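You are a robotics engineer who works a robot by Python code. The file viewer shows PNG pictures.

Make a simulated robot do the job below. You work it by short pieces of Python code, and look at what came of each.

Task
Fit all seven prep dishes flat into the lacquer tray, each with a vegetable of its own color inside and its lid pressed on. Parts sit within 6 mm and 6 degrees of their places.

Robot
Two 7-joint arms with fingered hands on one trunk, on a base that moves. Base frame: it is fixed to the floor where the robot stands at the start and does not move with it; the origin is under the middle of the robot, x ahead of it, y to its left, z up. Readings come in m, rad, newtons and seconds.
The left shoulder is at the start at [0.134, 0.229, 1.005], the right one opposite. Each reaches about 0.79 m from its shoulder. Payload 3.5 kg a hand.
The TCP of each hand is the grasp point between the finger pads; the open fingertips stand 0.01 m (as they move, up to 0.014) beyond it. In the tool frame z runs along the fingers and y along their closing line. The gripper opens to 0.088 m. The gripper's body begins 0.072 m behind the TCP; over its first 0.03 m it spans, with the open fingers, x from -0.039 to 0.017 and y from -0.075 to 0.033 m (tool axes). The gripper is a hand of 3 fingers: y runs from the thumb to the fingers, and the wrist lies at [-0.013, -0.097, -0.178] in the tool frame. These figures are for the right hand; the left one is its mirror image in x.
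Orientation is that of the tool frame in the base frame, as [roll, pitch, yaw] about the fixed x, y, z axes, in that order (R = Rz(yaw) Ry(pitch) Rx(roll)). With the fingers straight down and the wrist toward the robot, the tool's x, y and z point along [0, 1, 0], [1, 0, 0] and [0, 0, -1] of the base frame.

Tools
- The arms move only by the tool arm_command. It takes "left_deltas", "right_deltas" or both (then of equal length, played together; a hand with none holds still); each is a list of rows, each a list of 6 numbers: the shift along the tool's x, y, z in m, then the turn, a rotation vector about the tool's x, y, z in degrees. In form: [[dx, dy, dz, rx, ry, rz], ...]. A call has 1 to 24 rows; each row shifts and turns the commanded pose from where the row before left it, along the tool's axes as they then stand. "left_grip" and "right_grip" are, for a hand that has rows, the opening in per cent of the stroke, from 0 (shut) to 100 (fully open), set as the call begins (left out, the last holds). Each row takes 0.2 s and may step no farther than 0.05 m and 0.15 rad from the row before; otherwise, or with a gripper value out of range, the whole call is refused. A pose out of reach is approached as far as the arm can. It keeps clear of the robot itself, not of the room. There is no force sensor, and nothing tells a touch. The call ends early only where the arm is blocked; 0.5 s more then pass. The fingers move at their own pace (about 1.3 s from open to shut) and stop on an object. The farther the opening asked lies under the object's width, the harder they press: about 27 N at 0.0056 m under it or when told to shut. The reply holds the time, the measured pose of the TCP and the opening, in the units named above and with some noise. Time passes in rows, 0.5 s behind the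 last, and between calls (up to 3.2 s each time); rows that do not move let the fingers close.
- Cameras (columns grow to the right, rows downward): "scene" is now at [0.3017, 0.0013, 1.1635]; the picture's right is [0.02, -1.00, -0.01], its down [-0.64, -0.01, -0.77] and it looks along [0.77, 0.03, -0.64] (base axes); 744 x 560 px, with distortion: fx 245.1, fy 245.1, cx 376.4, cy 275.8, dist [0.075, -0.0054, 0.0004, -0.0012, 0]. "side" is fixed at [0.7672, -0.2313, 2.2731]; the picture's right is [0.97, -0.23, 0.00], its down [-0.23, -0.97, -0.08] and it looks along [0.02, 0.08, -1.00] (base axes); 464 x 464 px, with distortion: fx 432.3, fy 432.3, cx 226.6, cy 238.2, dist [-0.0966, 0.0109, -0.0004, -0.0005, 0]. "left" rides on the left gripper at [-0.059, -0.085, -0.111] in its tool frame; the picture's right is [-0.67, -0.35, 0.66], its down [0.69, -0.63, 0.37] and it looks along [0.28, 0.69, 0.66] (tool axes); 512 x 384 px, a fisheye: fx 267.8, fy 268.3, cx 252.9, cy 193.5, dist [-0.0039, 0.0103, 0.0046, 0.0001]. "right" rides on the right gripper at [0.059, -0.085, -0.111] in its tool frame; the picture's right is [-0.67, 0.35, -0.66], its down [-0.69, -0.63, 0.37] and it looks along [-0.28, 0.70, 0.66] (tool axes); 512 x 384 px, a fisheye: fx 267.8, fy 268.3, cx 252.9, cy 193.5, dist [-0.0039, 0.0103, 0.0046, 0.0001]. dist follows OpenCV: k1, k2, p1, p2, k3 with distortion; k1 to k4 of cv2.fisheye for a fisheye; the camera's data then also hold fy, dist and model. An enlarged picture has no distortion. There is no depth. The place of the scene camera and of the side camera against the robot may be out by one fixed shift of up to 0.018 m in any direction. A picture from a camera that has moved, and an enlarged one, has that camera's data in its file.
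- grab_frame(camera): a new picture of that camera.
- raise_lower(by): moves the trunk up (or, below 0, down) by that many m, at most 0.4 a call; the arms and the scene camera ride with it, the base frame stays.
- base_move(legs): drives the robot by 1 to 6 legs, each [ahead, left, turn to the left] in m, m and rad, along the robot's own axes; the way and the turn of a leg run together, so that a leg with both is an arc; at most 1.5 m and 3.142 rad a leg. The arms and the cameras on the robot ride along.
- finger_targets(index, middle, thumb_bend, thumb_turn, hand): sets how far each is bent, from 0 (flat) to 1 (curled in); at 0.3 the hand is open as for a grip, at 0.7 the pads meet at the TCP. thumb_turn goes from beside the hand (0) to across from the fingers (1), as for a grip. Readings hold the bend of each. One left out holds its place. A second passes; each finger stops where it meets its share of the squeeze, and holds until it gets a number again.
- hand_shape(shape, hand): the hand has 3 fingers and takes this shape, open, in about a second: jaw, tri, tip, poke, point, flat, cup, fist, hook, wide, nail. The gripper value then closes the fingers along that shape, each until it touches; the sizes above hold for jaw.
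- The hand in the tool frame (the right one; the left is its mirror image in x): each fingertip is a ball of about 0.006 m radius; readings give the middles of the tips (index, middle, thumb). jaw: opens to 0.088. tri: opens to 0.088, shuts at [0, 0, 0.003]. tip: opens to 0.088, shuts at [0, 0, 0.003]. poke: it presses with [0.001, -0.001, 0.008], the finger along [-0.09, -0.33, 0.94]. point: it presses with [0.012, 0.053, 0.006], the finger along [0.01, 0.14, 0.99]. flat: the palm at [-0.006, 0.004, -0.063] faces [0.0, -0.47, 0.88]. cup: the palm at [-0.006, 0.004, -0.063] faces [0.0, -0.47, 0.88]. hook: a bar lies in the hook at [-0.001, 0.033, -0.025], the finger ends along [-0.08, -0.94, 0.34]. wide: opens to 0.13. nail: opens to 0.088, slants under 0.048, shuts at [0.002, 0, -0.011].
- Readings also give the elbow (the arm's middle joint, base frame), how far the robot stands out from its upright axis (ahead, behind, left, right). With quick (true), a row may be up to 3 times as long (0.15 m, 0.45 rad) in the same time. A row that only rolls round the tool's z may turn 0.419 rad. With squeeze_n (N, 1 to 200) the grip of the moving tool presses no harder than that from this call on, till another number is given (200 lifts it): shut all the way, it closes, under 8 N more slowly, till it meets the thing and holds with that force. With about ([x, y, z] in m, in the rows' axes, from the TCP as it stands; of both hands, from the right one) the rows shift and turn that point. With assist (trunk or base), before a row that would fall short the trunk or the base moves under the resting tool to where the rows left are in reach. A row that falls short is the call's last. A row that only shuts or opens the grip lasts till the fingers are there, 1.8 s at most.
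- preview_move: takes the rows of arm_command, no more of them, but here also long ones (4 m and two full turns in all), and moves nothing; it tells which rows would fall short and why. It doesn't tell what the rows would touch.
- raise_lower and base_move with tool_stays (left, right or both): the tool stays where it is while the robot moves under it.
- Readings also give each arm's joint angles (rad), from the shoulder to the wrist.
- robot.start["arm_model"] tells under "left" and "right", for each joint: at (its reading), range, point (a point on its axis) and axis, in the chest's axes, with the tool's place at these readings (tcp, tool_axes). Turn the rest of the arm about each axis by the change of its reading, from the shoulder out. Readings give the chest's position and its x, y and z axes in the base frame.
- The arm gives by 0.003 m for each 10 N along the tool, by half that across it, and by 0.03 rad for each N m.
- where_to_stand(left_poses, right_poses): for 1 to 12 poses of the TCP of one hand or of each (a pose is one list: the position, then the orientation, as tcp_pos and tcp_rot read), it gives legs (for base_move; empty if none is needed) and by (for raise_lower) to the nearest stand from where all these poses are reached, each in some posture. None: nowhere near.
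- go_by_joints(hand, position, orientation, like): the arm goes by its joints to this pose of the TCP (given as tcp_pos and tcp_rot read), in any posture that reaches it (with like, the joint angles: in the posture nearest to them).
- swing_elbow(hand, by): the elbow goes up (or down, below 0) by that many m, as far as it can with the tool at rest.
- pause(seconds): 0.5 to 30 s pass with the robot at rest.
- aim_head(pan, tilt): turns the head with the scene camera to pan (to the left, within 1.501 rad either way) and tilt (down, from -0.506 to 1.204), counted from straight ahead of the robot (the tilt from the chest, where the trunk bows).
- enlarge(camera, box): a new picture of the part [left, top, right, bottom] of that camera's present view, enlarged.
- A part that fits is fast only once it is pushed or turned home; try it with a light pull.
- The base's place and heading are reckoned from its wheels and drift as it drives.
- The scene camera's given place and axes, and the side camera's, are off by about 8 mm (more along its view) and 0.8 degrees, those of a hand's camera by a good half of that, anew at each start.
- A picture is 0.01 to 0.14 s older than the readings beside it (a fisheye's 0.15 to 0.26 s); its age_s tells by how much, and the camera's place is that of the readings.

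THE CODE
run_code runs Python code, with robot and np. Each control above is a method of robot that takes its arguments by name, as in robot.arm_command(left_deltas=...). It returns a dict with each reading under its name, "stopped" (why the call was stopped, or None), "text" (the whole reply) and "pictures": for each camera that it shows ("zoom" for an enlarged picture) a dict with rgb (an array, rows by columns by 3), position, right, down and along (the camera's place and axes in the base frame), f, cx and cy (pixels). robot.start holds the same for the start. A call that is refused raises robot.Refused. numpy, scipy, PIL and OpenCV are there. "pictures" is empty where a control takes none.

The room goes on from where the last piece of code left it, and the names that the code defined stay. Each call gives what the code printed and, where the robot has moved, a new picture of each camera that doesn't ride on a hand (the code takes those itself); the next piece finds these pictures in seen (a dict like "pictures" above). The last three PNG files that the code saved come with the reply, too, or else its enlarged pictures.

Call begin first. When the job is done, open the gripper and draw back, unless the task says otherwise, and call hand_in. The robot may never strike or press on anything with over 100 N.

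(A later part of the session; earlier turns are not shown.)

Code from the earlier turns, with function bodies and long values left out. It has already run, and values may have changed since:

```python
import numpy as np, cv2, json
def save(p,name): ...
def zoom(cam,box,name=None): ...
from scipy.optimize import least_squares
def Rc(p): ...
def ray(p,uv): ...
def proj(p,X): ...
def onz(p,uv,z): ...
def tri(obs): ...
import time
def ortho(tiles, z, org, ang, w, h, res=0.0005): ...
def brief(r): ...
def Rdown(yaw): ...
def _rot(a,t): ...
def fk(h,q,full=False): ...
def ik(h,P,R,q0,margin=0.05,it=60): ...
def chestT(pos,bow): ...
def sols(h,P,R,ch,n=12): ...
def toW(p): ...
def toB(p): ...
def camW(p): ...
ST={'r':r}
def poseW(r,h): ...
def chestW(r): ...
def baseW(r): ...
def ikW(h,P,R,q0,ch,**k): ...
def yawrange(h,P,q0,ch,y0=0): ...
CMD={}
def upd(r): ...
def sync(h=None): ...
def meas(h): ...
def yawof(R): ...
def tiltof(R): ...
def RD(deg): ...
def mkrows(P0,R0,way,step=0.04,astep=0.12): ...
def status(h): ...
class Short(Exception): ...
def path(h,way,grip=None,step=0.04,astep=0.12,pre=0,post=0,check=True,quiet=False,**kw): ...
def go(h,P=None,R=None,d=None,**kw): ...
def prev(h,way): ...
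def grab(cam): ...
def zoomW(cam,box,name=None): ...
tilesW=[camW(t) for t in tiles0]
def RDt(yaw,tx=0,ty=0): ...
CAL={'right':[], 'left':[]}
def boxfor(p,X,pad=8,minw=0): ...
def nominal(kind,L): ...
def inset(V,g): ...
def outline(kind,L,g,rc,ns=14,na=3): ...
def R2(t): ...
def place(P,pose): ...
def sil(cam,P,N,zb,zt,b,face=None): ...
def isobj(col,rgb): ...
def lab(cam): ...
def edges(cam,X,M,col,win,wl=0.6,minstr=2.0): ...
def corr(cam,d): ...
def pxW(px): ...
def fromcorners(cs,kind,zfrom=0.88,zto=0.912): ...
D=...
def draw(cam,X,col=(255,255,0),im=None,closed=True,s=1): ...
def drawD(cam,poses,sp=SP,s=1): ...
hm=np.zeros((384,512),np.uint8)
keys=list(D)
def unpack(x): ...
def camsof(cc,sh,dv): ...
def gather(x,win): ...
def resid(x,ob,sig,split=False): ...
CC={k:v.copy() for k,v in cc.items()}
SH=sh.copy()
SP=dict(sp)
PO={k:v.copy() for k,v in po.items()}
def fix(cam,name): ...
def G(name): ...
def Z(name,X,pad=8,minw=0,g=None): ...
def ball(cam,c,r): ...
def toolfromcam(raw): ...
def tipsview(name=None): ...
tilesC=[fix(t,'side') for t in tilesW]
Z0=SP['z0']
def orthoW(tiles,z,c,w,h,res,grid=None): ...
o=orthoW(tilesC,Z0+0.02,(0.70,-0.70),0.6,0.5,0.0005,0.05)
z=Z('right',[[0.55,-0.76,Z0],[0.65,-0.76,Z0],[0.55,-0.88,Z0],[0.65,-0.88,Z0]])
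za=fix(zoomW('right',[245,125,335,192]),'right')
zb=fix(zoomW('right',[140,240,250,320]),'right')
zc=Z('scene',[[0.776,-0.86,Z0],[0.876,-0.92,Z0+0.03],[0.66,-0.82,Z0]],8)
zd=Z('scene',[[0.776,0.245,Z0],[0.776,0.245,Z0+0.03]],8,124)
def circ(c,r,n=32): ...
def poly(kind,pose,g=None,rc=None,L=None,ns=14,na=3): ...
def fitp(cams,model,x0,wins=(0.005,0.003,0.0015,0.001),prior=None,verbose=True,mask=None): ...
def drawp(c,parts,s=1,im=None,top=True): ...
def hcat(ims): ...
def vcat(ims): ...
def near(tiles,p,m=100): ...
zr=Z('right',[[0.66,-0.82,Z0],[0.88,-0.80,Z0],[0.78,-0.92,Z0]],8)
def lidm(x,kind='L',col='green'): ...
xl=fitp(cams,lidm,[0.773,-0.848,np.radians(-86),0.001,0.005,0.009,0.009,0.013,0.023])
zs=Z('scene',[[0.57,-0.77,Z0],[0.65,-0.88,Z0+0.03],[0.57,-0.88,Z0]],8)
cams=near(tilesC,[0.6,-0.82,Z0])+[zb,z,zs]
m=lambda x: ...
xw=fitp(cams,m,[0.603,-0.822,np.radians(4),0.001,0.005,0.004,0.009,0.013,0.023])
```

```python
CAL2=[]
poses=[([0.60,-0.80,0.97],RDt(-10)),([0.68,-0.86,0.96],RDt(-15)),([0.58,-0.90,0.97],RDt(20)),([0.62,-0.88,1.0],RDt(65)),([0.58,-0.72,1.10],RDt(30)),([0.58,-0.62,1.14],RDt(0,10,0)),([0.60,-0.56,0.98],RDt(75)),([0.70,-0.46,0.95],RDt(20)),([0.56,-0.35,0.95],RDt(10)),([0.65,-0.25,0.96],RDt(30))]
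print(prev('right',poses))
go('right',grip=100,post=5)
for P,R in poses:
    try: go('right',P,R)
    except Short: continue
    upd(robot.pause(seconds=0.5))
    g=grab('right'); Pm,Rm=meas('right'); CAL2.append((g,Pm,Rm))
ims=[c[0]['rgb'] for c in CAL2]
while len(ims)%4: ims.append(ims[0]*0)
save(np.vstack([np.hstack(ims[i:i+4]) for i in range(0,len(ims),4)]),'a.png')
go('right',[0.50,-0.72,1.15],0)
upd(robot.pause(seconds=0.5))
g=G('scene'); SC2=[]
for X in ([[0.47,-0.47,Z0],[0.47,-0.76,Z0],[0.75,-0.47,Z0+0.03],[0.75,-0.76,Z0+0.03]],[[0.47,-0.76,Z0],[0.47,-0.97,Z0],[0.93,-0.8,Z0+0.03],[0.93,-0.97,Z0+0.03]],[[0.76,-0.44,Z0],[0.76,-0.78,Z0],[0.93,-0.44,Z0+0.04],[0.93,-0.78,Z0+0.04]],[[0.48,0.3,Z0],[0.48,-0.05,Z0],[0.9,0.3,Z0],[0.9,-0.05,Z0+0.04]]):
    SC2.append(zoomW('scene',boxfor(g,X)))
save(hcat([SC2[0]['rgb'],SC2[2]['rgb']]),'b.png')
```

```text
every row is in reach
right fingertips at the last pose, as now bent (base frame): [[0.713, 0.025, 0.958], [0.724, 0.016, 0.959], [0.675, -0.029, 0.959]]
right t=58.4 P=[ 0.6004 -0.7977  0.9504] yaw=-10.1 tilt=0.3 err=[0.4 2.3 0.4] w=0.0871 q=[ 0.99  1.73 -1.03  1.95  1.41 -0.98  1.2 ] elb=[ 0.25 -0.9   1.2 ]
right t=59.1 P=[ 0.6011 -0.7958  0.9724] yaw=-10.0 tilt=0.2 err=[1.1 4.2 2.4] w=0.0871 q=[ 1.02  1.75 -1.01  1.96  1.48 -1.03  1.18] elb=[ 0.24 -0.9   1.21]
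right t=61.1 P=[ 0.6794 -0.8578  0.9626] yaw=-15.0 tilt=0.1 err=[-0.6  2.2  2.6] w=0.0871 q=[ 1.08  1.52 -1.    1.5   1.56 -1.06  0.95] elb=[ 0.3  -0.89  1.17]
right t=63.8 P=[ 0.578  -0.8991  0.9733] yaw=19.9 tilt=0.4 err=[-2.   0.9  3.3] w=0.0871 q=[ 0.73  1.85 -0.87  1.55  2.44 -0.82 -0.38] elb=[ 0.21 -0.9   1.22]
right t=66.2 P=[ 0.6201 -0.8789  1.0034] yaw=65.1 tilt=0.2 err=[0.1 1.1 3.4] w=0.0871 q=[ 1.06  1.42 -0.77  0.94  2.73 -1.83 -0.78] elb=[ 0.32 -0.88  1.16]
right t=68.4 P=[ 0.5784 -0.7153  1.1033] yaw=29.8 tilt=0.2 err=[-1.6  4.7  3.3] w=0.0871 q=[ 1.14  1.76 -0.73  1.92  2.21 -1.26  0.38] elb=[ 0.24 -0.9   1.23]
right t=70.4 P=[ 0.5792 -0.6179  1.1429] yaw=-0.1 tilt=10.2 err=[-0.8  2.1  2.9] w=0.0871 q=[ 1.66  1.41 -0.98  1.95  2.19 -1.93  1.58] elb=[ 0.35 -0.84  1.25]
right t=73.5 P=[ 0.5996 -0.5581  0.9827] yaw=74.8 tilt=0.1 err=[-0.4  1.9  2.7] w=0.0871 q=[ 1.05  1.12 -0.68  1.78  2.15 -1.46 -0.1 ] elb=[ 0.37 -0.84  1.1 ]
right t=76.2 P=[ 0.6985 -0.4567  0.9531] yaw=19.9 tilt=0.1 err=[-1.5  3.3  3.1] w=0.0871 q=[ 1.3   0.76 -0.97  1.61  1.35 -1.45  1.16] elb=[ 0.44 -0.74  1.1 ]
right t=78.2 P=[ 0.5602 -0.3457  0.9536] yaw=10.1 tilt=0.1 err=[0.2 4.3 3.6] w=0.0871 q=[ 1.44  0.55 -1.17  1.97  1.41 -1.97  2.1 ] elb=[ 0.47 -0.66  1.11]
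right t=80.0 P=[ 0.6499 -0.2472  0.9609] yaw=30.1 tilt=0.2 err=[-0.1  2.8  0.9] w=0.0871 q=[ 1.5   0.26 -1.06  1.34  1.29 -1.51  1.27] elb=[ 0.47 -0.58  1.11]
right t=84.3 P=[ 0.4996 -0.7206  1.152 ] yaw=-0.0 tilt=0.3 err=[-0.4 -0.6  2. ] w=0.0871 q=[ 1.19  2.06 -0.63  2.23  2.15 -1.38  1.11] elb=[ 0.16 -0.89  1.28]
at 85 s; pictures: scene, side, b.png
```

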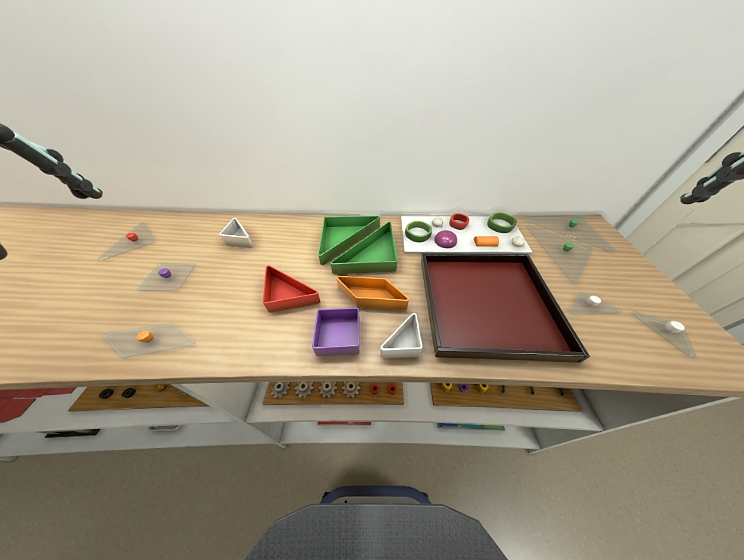

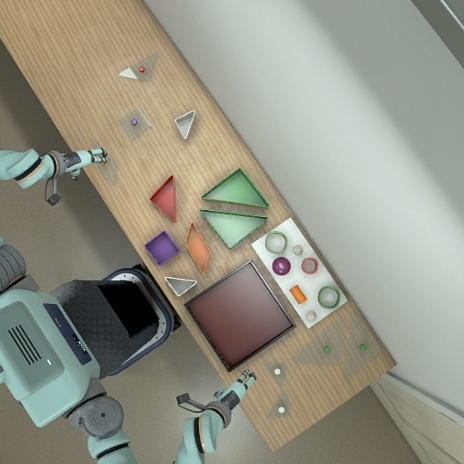

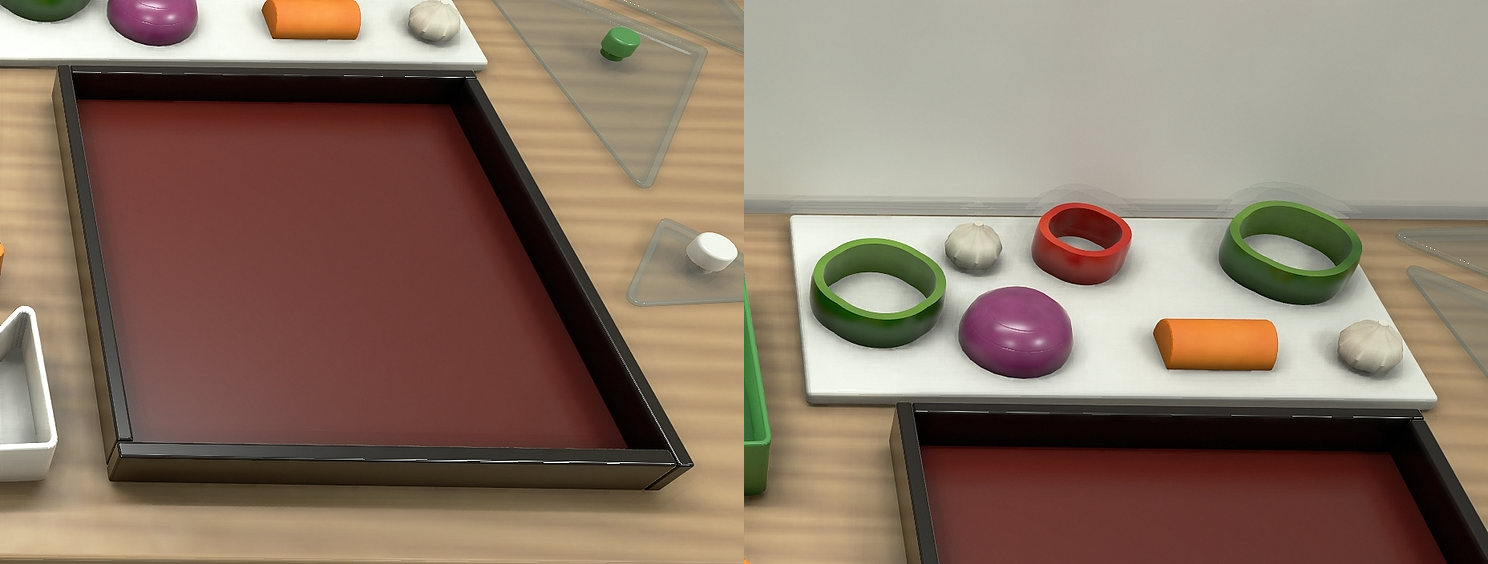

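```python
INC={'L':(np.sqrt(2)-1)/2-1/6}; INC['M']=INC['L']/np.sqrt(2); INC['S']=INC['L']/2; INC['Q']=0; INC['P']=0
def knobxy(kind,pose,L=None): return place(np.array([[INC[kind]*(L or SP['L']),0]]),pose)[0]
def silv(C,P,N,zb,zt,b,face):
    dn=((C[:,:2]-P)*N).sum(1); zc=np.where(face,zb+b,zt-b); dz=C[:,2]-zc; nn=np.hypot(dn,dz)
    return np.c_[P+(b*(dz/nn-1))[:,None]*N, zc-b*dn/nn]
def planes(c,e,n):
    t=np.c_[-n[:,1],n[:,0]]
    r0=ray(c,e); m=np.cross(r0,ray(c,e+t)); m/=np.linalg.norm(m,axis=1,keepdims=True)
    m*=np.sign(((ray(c,e+n)-r0)*m).sum(1))[:,None]
    return m@Rc(c)
def stackparts(parts):
    off=np.cumsum([0]+[len(p['P']) for p in parts])
    f=lambda k,d=None:np.concatenate([np.full(len(p['P']),p.get(k,d)) for p in parts])
    return off,np.concatenate([p['P'] for p in parts]),np.concatenate([p['N'] for p in parts]),f('zb'),f('zt'),f('b',0.0008)
def bundle(x0,model,camf,prior,wins,mask=None,nfev=15,verbose=True):
    x=np.array(x0,float)
    for win in wins:
        parts=model(x); cs=camf(x); off=stackparts(parts)[0]; VI=[];PI=[];MM=[];FF=[];WW=[]
        for ci,c in enumerate(cs):
            for j,pt in enumerate(parts):
                ctr=np.r_[pt['P'].mean(0),pt['zt']]; d=ctr-c['position']
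                if d@c['along']<0.3*np.linalg.norm(d): continue
                X,M,f=sil(c,pt['P'],pt['N'],pt['zb'],pt['zt'],pt.get('b',0.0008),pt.get('face'))
                uv=proj(c,X)
                if not ((uv>0)&(uv<c['rgb'].shape[1::-1])).all(1).any(): continue
                e,n,sc,ok=edges(c,X,M,pt.get('col'),win,pt.get('wl',0.6),pt.get('minstr',2.0))
                if pt.get('only')=='top': ok&=~f
                if pt.get('only')=='bot': ok&=f
                if mask is not None: ok&=mask(c,X,e,pt)
                if ok.sum()>3:
                    VI.append(np.full(ok.sum(),ci));PI.append(off[j]+np.where(ok)[0]);MM.append(planes(c,e[ok],n[ok]));FF.append(f[ok])
                    WW.append(pt.get('w',1.0)/np.hypot(0.3*win,0.35/sc[ok]))
        VI,PI,MM,FF,WW=map(np.concatenate,(VI,PI,MM,FF,WW))
        def res(x,raw=False):
            _,P,N,zb,zt,b=stackparts(model(x)); cs=camf(x)
            C=np.array([c['position'] for c in cs])[VI]; R=np.array([Rc(c) for c in cs])[VI]
            X=silv(C,P[PI],N[PI],zb[PI],zt[PI],b[PI],FF)
            r=(np.einsum('nij,nj->ni',R,MM)*(X-C)).sum(1)
            if raw: return r
            r=r*WW; return np.r_[0.6*np.sign(r)*np.sqrt(np.log1p(r*r)),prior(x)]
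        for it in range(nfev):
            r0=res(x,True); w=0.6*WW/np.sqrt(1+(r0*WW)**2)
            f0=np.r_[r0*w,prior(x)]; J=np.empty((len(f0),len(x)))
            for k in range(len(x)):
                xx=x.copy();xx[k]+=1e-6; J[:,k]=(np.r_[res(xx,True)*w,prior(xx)]-f0)/1e-6
            # reweight on the linear model
            dx=np.zeros(len(x)); n0=len(r0); J0=J[:n0]/w[:,None]
            for _ in range(15):
                rr=r0+J0@dx; w2=0.6*WW/np.sqrt(1+(rr*WW)**2)
                A=np.r_[J0*w2[:,None],J[n0:]]; bb=np.r_[r0*w2,f0[n0:]]
                Hs=A.T@A+np.eye(len(x))*1.0; dx=-np.linalg.solve(Hs,A.T@bb)
            x=x+dx
            if np.abs(dx).max()<2e-4 or it>=2: break
        r=res(x,True); ST['cov']=np.linalg.inv(Hs); ST['res']=(VI,np.searchsorted(off,PI,'right')-1,r)
        ST['fitq']=(len(r),np.median(np.abs(r))*1000)
        if verbose: print('  win %.4f n=%d med=%.2fmm'%(win,*ST['fitq']))
    return x
# lids: first guesses
def lidguess(cs,kind):
    p=fromcorners(cs,kind,0.88,Z0+0.005); return p
c0=tilesW[0]; c1=tilesC[0]
def remap(p,z):  # raw side estimate -> corrected
    uv=proj(c0,np.array([[p[0],p[1],z],[p[0]+0.05*np.cos(p[2]),p[1]+0.05*np.sin(p[2]),z]])); q=onz(c1,uv,z)
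    return np.r_[q[0,:2],np.arctan2(*(q[1]-q[0])[[1,0]])]
LD={'Ga':('L','green',xl[:3].copy()),'Gb':('L','green',remap(lidguess([(1314,64),(1147,75),(1324,231)],'L'),Z0+0.005)),
    'Wa':('S','white',xw[:3].copy()),'Wb':('S','white',remap(lidguess([(1312,429),(1234,395),(1278,502)],'S'),Z0+0.005)),
    'R':('M','red',remap(lidguess([(147,195),(69,109),(60,274)],'M'),Z0+0.005)),
    'Q':('Q','purple',remap(lidguess([(199,276),(201,357),(284,356),(282,274)],'Q'),Z0+0.005)),
    'O':('P','orange',remap(lidguess([(207,463),(322,440),(387,484),(272,507)],'P'),Z0+0.005))}
lk=list(LD)
V2=[('right',c[0]) for c in CAL['right']+CAL2]+[('scene',z_) for z_ in CAL['scene']+SC2]+[('side',t) for t in tilesW]
for n_,c in V2: c['name']=n_; lab(c)
pv=[i for i,v in enumerate(V2) if v[0]!='side']
def unp(x):
    j=0;o={}
    for nm,n in [('D',21),('Ld',21),('T',3),('sp',11),('right',6),('scene',6),('side',6),('sh',3),('dv',6*len(pv))]:
        o[nm]=x[j:j+n]; j+=n
    return o
def gmodel(x):
    o=unp(x); L,g,rc,H,z0,TL,TH,pz,kr,kb,kt=o['sp']; parts=[]
    for i,k in enumerate(keys):
        P,N=poly(D[k][0],o['D'][3*i:3*i+3],g,rc,L,10,2); parts.append(dict(P=P,N=N,zb=z0,zt=z0+H,col=D[k][1]))
    for i,k in enumerate(lk):
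        p=o['Ld'][3*i:3*i+3]
        P,N=poly(LD[k][0],p,g,rc,L,10,2); parts.append(dict(P=P,N=N,zb=z0+pz-0.002,zt=z0+pz,wl=0.3,minstr=1.0,w=0.7))
        P,N=circ(knobxy(LD[k][0],p,L),kr,16); parts.append(dict(P=P,N=N,zb=z0+kb,zt=z0+kt,b=0.0015,col=LD[k][1],only='top'))
    P,N=poly('T',o['T'],0,0.001,TL,24,0); parts.append(dict(P=P,N=N,zb=z0,zt=z0+TH,b=0.001,wl=1.0,minstr=6))
    return parts
def gcams(x):
    o=unp(x); out=[]
    for i,(n,c) in enumerate(V2):
        q=corr(c,o[n]+(o['dv'][6*i:6*i+6] if n!='side' else 0))
        if n=='scene': q['position']=q['position']+o['sh']
        out.append(q)
    return out
def gprior(x):
    o=unp(x)
    return np.r_[o['right']/np.r_[[0.005]*3,[0.006]*3],o['scene']/np.r_[0.007,0.007,0.015,[0.012]*3],o['side']/0.02,o['sh']/0.01,o['dv']/np.tile(np.r_[[0.0006]*3,[0.0015]*3],len(pv))]
def gmask(c,X,e,pt):
    if c['name']=='right': return hm[np.clip(e[:,1],0,383).astype(int),np.clip(e[:,0],0,511).astype(int)]==0
    return np.ones(len(X),bool)
xg=np.r_[np.concatenate([PO[k] for k in keys]),np.concatenate([LD[k][2] for k in lk]),0.6075,-0.6125,-0.003,
   SP['L'],0.001,0.005,0.035,Z0,0.259,0.028,0.004,0.009,0.012,0.022,CC['right'],CC['scene'],CC['side'],SH,np.zeros(6*len(pv))]
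t0=time.time()
xg=bundle(xg,gmodel,gcams,gprior,[0.005,0.003,0.002,0.0012,0.001],gmask)
o=unp(xg); print(time.time()-t0); sd=unp(np.sqrt(np.diag(ST['cov'])))
for k in ['T','sp','right','scene','side','sh']: print(k,o[k],sd[k])
print((o['dv'].reshape(-1,6)*1000).round(1))
cs=gcams(xg); pp=gmodel(xg)
save(hcat([drawp(cs[i],pp) for i in (23,24)]),'a.png'); save(vcat([hcat([drawp(cs[i],pp) for i in (9,11,12)]),hcat([drawp(cs[i],pp) for i in (13,15,26)])]),'b.png')
```

```text
win 0.0050 n=6465 med=0.35mm
  win 0.0030 n=6414 med=0.27mm
  win 0.0020 n=6356 med=0.23mm
  win 0.0012 n=6338 med=0.21mm
  win 0.0010 n=6312 med=0.20mm
48.32923936843872
T [ 0.6068 -0.6107 -0.0052] [0.0003 0.0003 0.0008]
sp [0.24   0.0008 0.0054 0.0345 0.8634 0.2581 0.0258 0.0031 0.0092 0.012  0.0204] [0.0004 0.0001 0.0001 0.0001 0.001  0.0002 0.0002 0.0002 0.0001 1.     0.0002]
right [-0.0007 -0.0046  0.0095 -0.0077 -0.0002 -0.0024] [0.0007 0.0005 0.0007 0.0007 0.0006 0.0006]
scene [-0.0047 -0.0057  0.0212 -0.0079  0.0017 -0.0042] [0.0012 0.0019 0.0018 0.0007 0.0008 0.0008]
side [-0.005  -0.003   0.0101  0.0042  0.0058 -0.0011] [0.0022 0.0019 0.0013 0.0014 0.0016 0.0007]
sh [-0.0018 -0.0017 -0.0131] [0.0011 0.0013 0.0026]
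[[-0.1  0.1  0.3  0.9 -1.1  0.3]
 [ 0.7  0.9 -0.2 -1.3  1.2 -1.5]
 [ 0.2 -0.2  0.7  0.4  0.6 -0.3]
 [ 0.4  0.4 -0.4 -0.8 -1.  -0.8]
 [ 0.4  0.6 -0.  -0.2 -0.4 -1. ]
 [ 0.3  0.1 -0.1 -0.3  0.8  0.1]
 [-0.3 -0.2  0.3 -0.6 -1.1 -0. ]
 [-0.8  0.4 -0.5 -1.3 -0.5  0.6]
 [-0.2  0.1 -0.3  1.2  0.7  0. ]
 [-0.3 -0.6 -0.3  0.  -0.6  0.9]
 [ 0.1 -0.5 -0.3  0.6  0.4  0.5]
 [ 0.4 -0.5 -0.   0.2 -0.5 -0.9]
 [-0.5 -0.5 -0.8  0.3 -0.8  1.7]
 [-0.2  1.1  0.8 -0.4  0.1 -0.8]
 [ 0.4  0.8  0.5 -0.3  0.8  0.6]
 [ 0.  -0.1  0.2  1.2  0.7  0.4]
 [-0.1 -0.5  0.2  0.7 -0.1  0.2]
 [-0.3 -0.4  0.2 -0.3  1.7 -0.4]
 [-0.2 -0.9 -0.3 -0.3 -0.6  0.1]
 [ 0.1 -0.1 -0.1  0.1 -0.2 -0. ]
 [ 0.1  0.   0.1 -0.2  0.4  0.1]
 [ 0.2 -0.2  0.1 -0.7 -0.6  0.1]
 [ 0.2  0.  -0.1 -0.6 -0.3  0.2]
 [ 0.   0.1  0.   0.5 -0.  -0.1]
 [-0.   0.1  0.   0.5  0.2  0.5]
 [-0.1 -0.1 -0.1  0.  -0.   0. ]
 [-0.5  0.   0.1  0.3  0.6 -0.8]]
at 85 s; pictures: a.png, b.png
```

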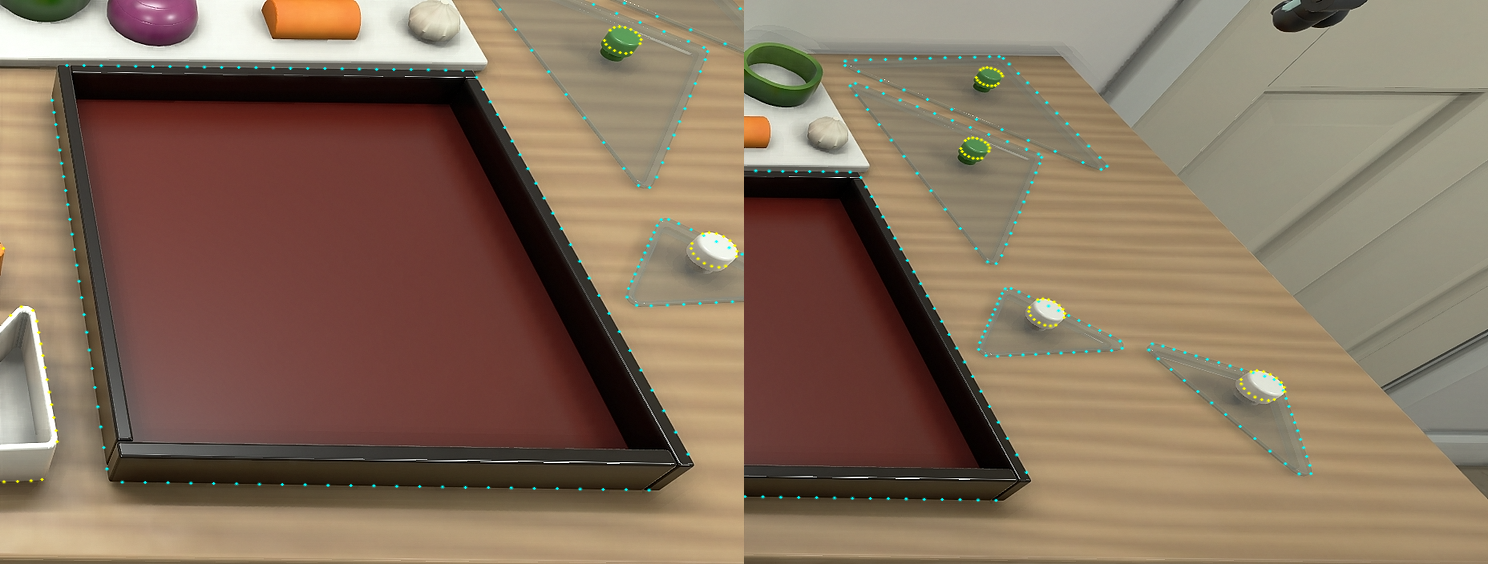

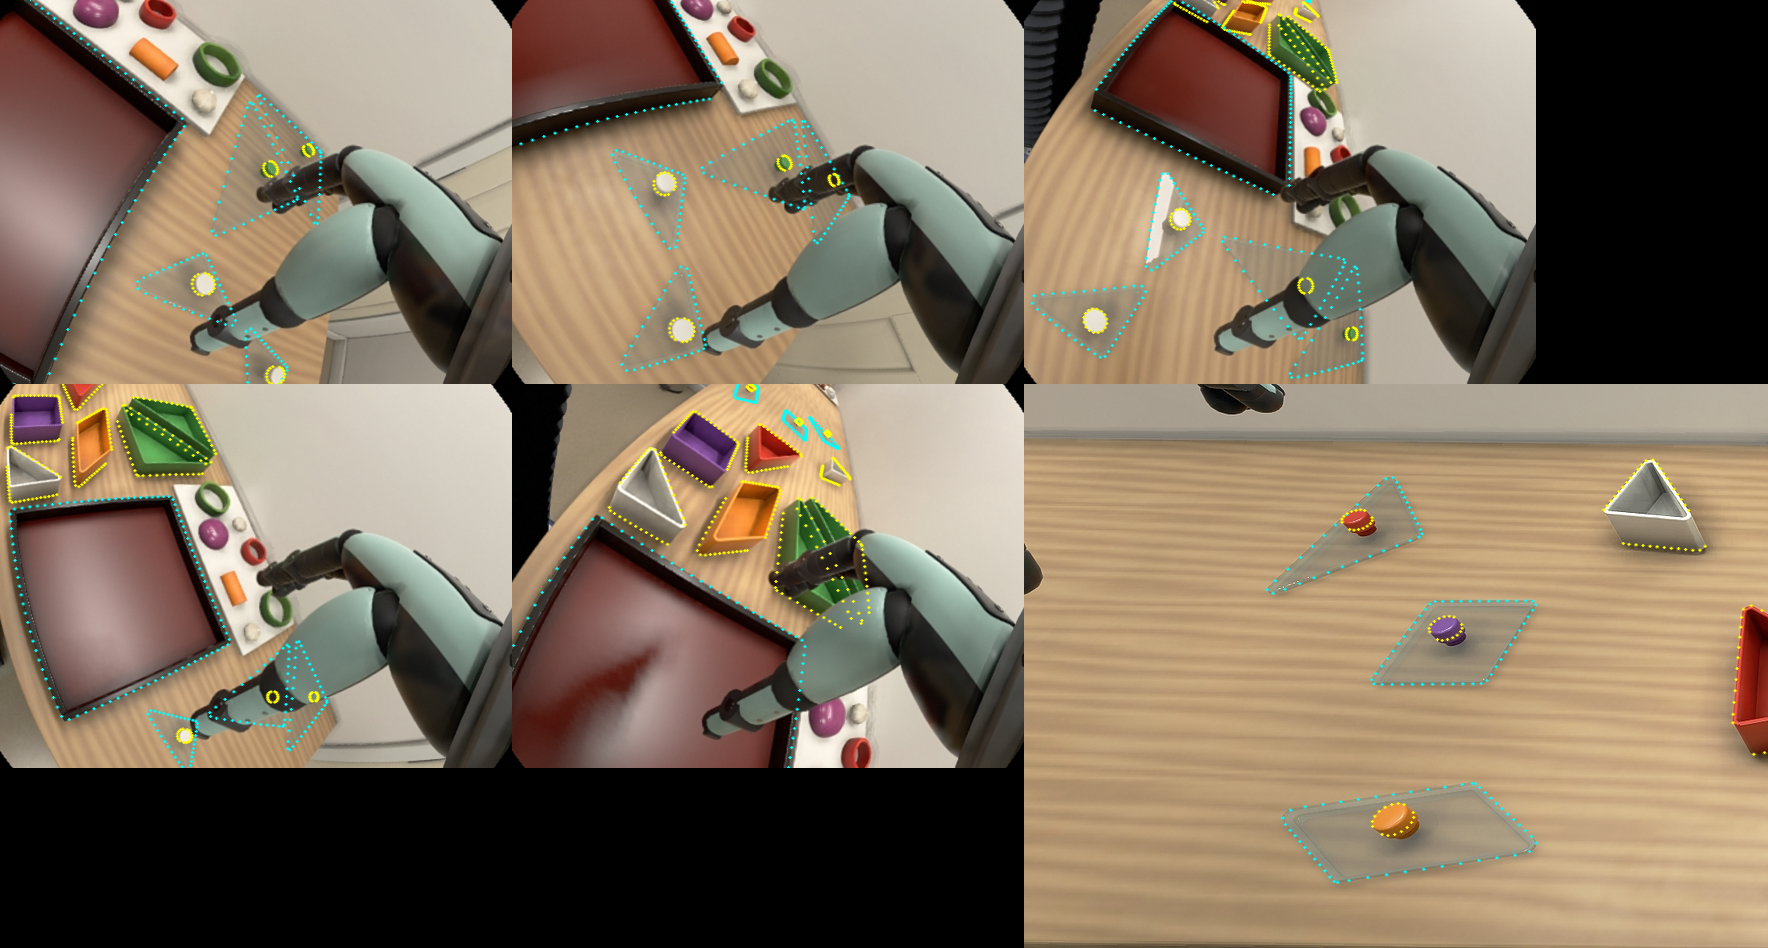

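```python
o=unp(xg)
CC.update(right=o['right'].copy(),scene=o['scene'].copy(),side=o['side'].copy()); SH=o['sh'].copy()
SP.update(L=0.24,g=0.0009,rc=0.0052,H=0.0345,z0=float(o['sp'][4])); Z0=SP['z0']
PO={k:o['D'][3*i:3*i+3].copy() for i,k in enumerate(keys)}; LP={k:o['Ld'][3*i:3*i+3].copy() for i,k in enumerate(lk)}; TP=o['T'].copy()
for k in PO: print('dish',k,PO[k][:2],round(np.degrees(PO[k][2]),1))
for k in LP: print('lid',k,LP[k][:2],round(np.degrees(LP[k][2]),1),knobxy(LD[k][0],LP[k]))
cs=gcams(xg); tilesC=[c for c in cs if c['name']=='side']; vs=cs[25]
# heights by the head camera over places known from above
def hgt(xy_px_side,uv): return tri([xy_px_side,(vs,uv)])
o1=orthoW(tilesC,Z0+0.025,(0.84,-0.61),0.36,0.18,0.00025,0.02); o2=orthoW([vs],Z0+0.008,(0.84,-0.61),0.36,0.18,0.00025,0.02); o3=orthoW([vs],Z0+0.028,(0.84,-0.61),0.36,0.18,0.00025,0.02)
save(o1,'a.png'); save(vcat([o2,o3]),'b.png')
def chest_at(bx,by,hz):
    t=(hz-0.9843)/(1.1518-0.9843); return chestT([bx+0.0811+t*(0.0129-0.0811),by,hz],0.3706+t*(0.1377-0.3706))
def yawmap(h,P,ch):
    s='';q=np.array([1.3,1.0,-0.9,1.6,1.5,-1.4,1.2]); out={}
    d=np.degrees(np.arctan2(P[1]-ch[0][1]-(0.235 if h=='left' else -0.235),P[0]-ch[0][0]-0.04)); d=round(d/10)*10
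    q0,ok=ikW(h,P,RD(d),q,ch,it=80)
    return (yawrange(h,P,q0,ch,d),round(float((ch[1]@fk(h,q0,True)[2][3]+ch[0])[2]),2)) if ok else None
T_=[('right',[0.876,-0.92,0.88]),('right',[0.776,-0.86,0.88]),('right',[0.879,-0.546,0.88]),('right',[0.83,-0.27,0.915]),('right',[0.74,-0.367,0.915]),('right',[0.62,-0.165,0.915]),('right',[0.52,-0.3,0.915]),('right',[0.52,-0.53,0.915]),('left',[0.78,0.245,0.88]),('left',[0.81,0.0,0.89]),('left',[0.617,-0.358,0.915])]
for bx,hz in [(0.10,1.0),(0.145,1.15),(0.145,1.07),(0.145,1.0)]:
    print(bx,hz,[yawmap(h,P,chest_at(bx,-0.376,hz)) for h,P in T_])
```

```text
dish G1 [ 0.8215 -0.2767] 48.1
dish G2 [ 0.7489 -0.3597] -131.1
dish R [ 0.6206 -0.1686] 148.6
dish O [ 0.6166 -0.3583] 86.2
dish Q [ 0.5213 -0.2954] 3.1
dish W1 [ 0.505  -0.4243] -132.0
dish W2 [0.8104 0.0046] 128.2
lid Ga [ 0.7742 -0.8485] -84.6 [ 0.7751 -0.8581]
lid Gb [ 0.8671 -0.9136] -41.9 [ 0.8743 -0.9201]
lid Wa [ 0.6004 -0.8241] 3.9 [ 0.6052 -0.8238]
lid Wb [ 0.5465 -0.9261] -69.1 [ 0.5483 -0.9306]
lid R [0.7956 0.2617] -92.7 [0.7952 0.2548]
lid Q [0.6723 0.1108] 1.1 [0.6723 0.1108]
lid O [0.5146 0.0551] 100.9 [0.5146 0.0551]
0.1 1.0 [None, ([-110, 40], 1.0), ([-50, 40], 1.0), None, ([-70, 110], 1.01), ([-40, 120], 1.01), ([-40, 150], 1.02), None, ([20, 70], 1.01), ([-60, 100], 1.0), ([-130, 70], 1.01)]
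0.145 1.15 [None, ([-90, 30], 1.1), ([-30, 20], 1.09), None, ([-70, 100], 1.09), ([-30, 110], 1.08), ([-10, 190], 1.07), None, None, ([-40, 90], 1.09), ([-170, 80], 1.08)]
0.145 1.07 [None, ([-120, 50], 1.06), ([-60, 50], 1.03), ([-10, 50], 1.06), ([-80, 130], 1.04), ([-40, 130], 1.04), ([-50, 170], 1.04), None, ([0, 80], 1.05), ([-70, 110], 1.05), ([-150, 70], 1.05)]
0.145 1.0 [([-60, -10], 1.01), ([-130, 60], 1.02), ([-70, 70], 0.99), ([-20, 70], 1.02), ([-70, 140], 1.0), ([-50, 140], 1.01), ([-30, 160], 1.03), None, ([-10, 100], 1.01), ([-80, 110], 1.01), ([-140, 60], 1.02)]
at 85 s; pictures: a.png, b.png
```

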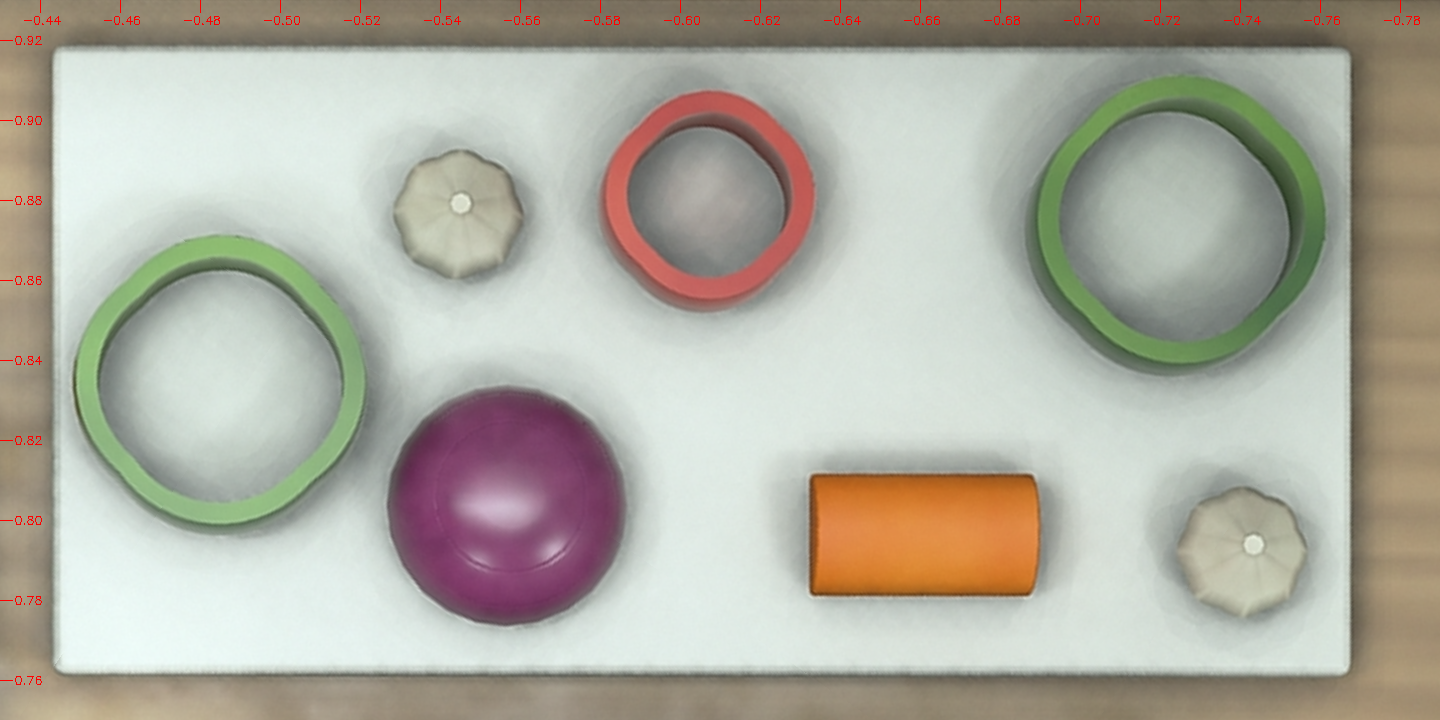

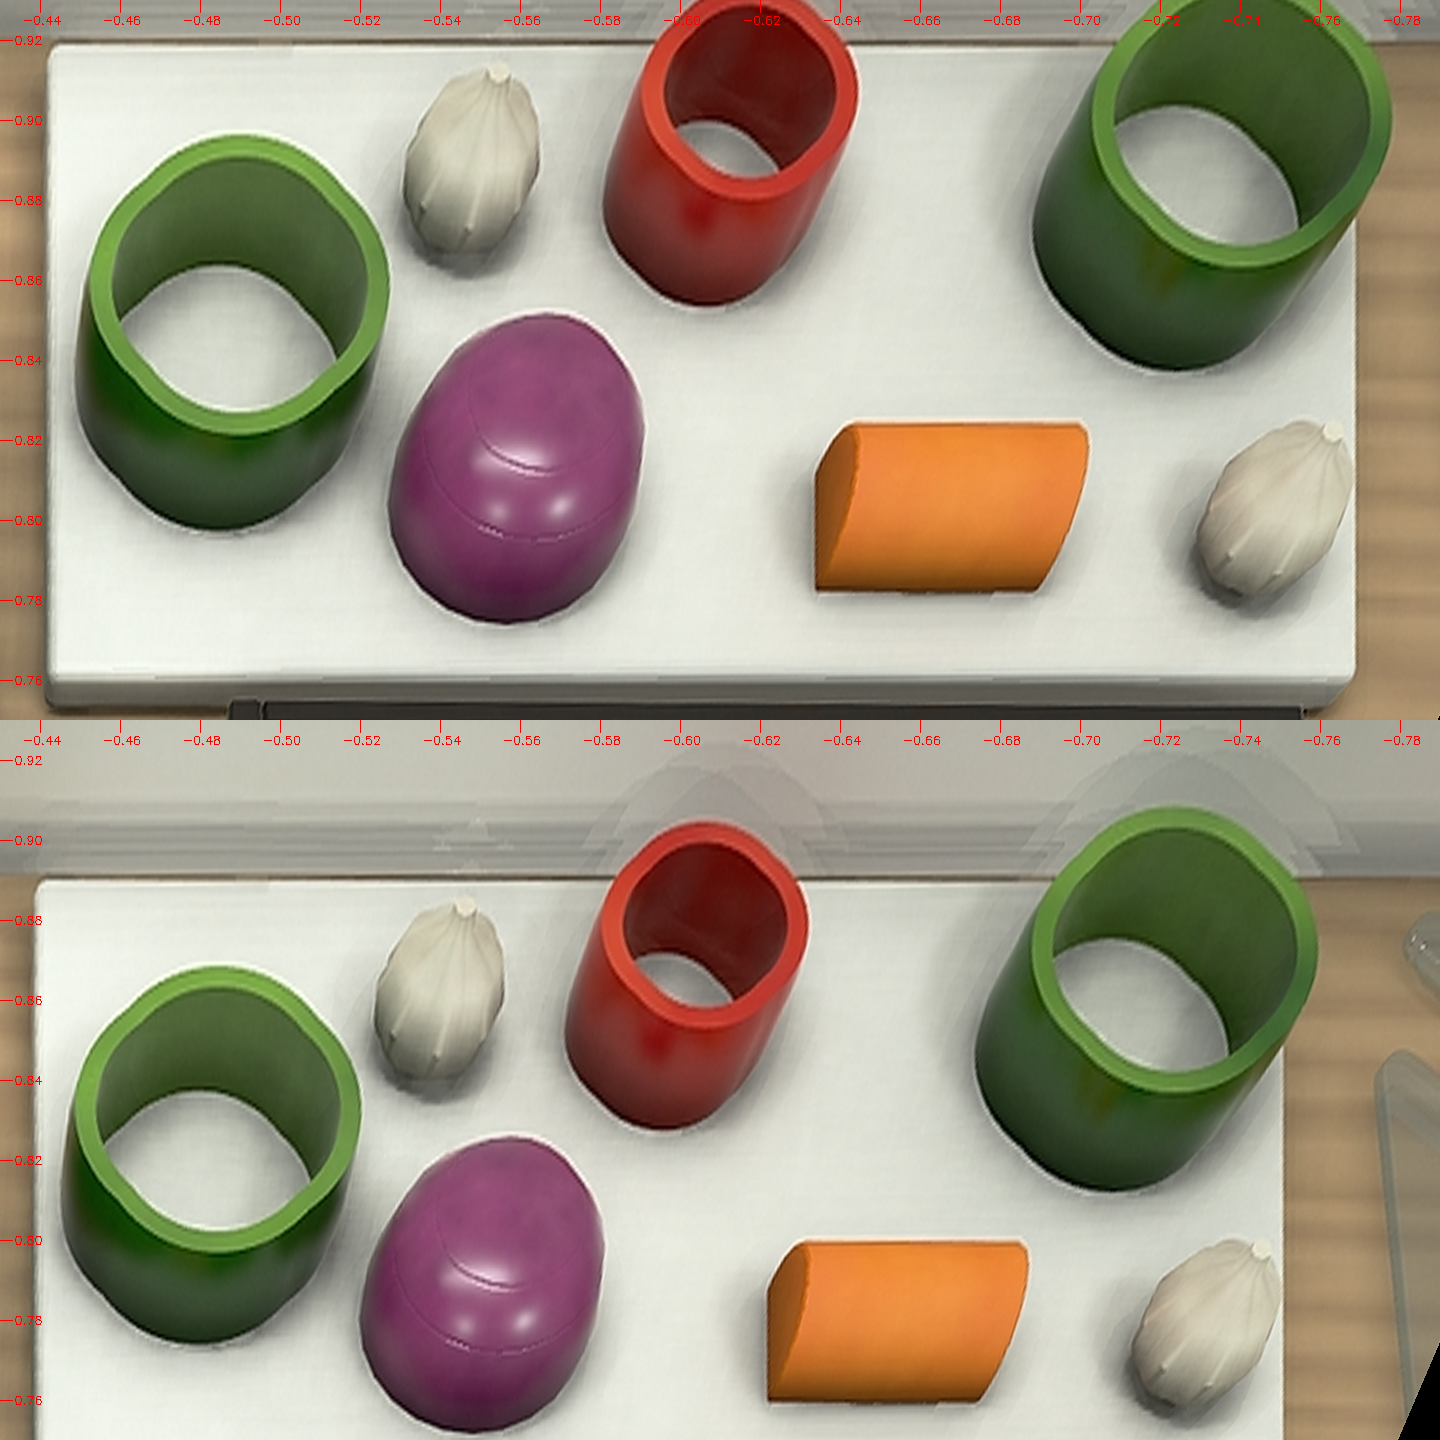

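```python
CMD['right']=(CMD['right'][0]+[-0.0003,0.002,0.0024],CMD['right'][1])
go('right',[0.62,-0.42,1.15],RDt(90,0,0))
ims=[]
for shp in ['jaw','tri','tip','nail']:
    r=upd(robot.hand_shape(shape=shp,hand='right'))
    row=[]
    for gp in (70,35,0):
        r=go('right',grip=gp,post=7,quiet=True); print(shp,gp,r['right_gripper_width'],r['right_fingertips'],r['right_bend'])
        P=meas('right')[0]
        z_=Z('scene',[P+[0,0.06,-0.015],P+[0,-0.06,0.07]],2); row.append(cv2.resize(z_['rgb'],None,fx=0.55,fy=0.55,interpolation=cv2.INTER_AREA))
    ims.append(hcat(row))
save(vcat(ims),'a.png')
```

```text
right t=88.8 P=[ 0.6192 -0.4194  1.1499] yaw=90.0 tilt=0.1 err=[-0.8  0.6 -0.1] w=0.0871 q=[ 1.6   0.74 -0.72  1.37  2.44 -1.88  0.08] elb=[ 0.46 -0.71  1.19]
jaw 70 0.0637 [[0.0058, 0.0356, 0.0043], [-0.0087, 0.0369, 0.0032], [0.0002, -0.0374, 0.0032]] [0.42, 0.42, 0.41, 0.99]
jaw 35 0.0301 [[0.0047, 0.0215, 0.0039], [-0.0081, 0.0222, 0.0025], [0.0001, -0.0219, 0.0031]] [0.56, 0.56, 0.57, 1.0]
jaw 0 0.0002 [[0.0053, -0.0008, 0.002], [-0.0062, 0.0022, 0.002], [-0.0009, 0.0015, 0.0012]] [0.72, 0.71, 0.75, 1.0]
tri 70 0.0614 [[0.0073, 0.0369, 0.0047], [-0.0079, 0.0378, 0.003], [0.0003, -0.0373, 0.0014]] [0.42, 0.42, 0.43, 0.99]
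tri 35 0.0306 [[0.0077, 0.0209, 0.0029], [-0.0071, 0.0213, 0.0034], [0.0005, -0.0221, 0.0018]] [0.56, 0.56, 0.57, 1.0]
tri 0 0.0 [[0.0067, 0.0009, 0.0027], [-0.0084, -0.0011, 0.0014], [-0.0001, 0.001, -0.0006]] [0.71, 0.72, 0.74, 1.0]
tip 70 0.0652 [[0.0002, 0.0358, 0.0045], [-0.0078, -0.0028, -0.0398], [0.0005, -0.0377, 0.0028]] [0.42, 0.93, 0.41, 0.99]
tip 35 0.0292 [[0.0011, 0.0208, 0.0038], [-0.0073, -0.0031, -0.0387], [0.0007, -0.0221, 0.0028]] [0.56, 0.93, 0.56, 1.0]
tip 0 0.0 [[0.006, -0.0187, -0.008], [-0.008, 0.0022, -0.0442], [-0.0021, 0.0139, -0.0069]] [0.8, 0.95, 0.92, 1.0]
nail 70 0.0612 [[0.0, 0.0381, -0.0033], [-0.0072, -0.0035, -0.0396], [0.0, -0.0376, -0.0027]] [0.44, 0.93, 0.38, 1.0]
nail 35 0.0312 [[0.001, 0.0202, -0.0107], [-0.0068, -0.0037, -0.0391], [0.0008, -0.0221, -0.0118]] [0.66, 0.93, 0.47, 1.0]
nail 0 0.0 [[0.0045, 0.0019, -0.0112], [-0.0078, -0.002, -0.0487], [0.0009, -0.0044, -0.0119]] [0.77, 1.0, 0.54, 1.0]
at 124 s; pictures: scene, side, a.png
```

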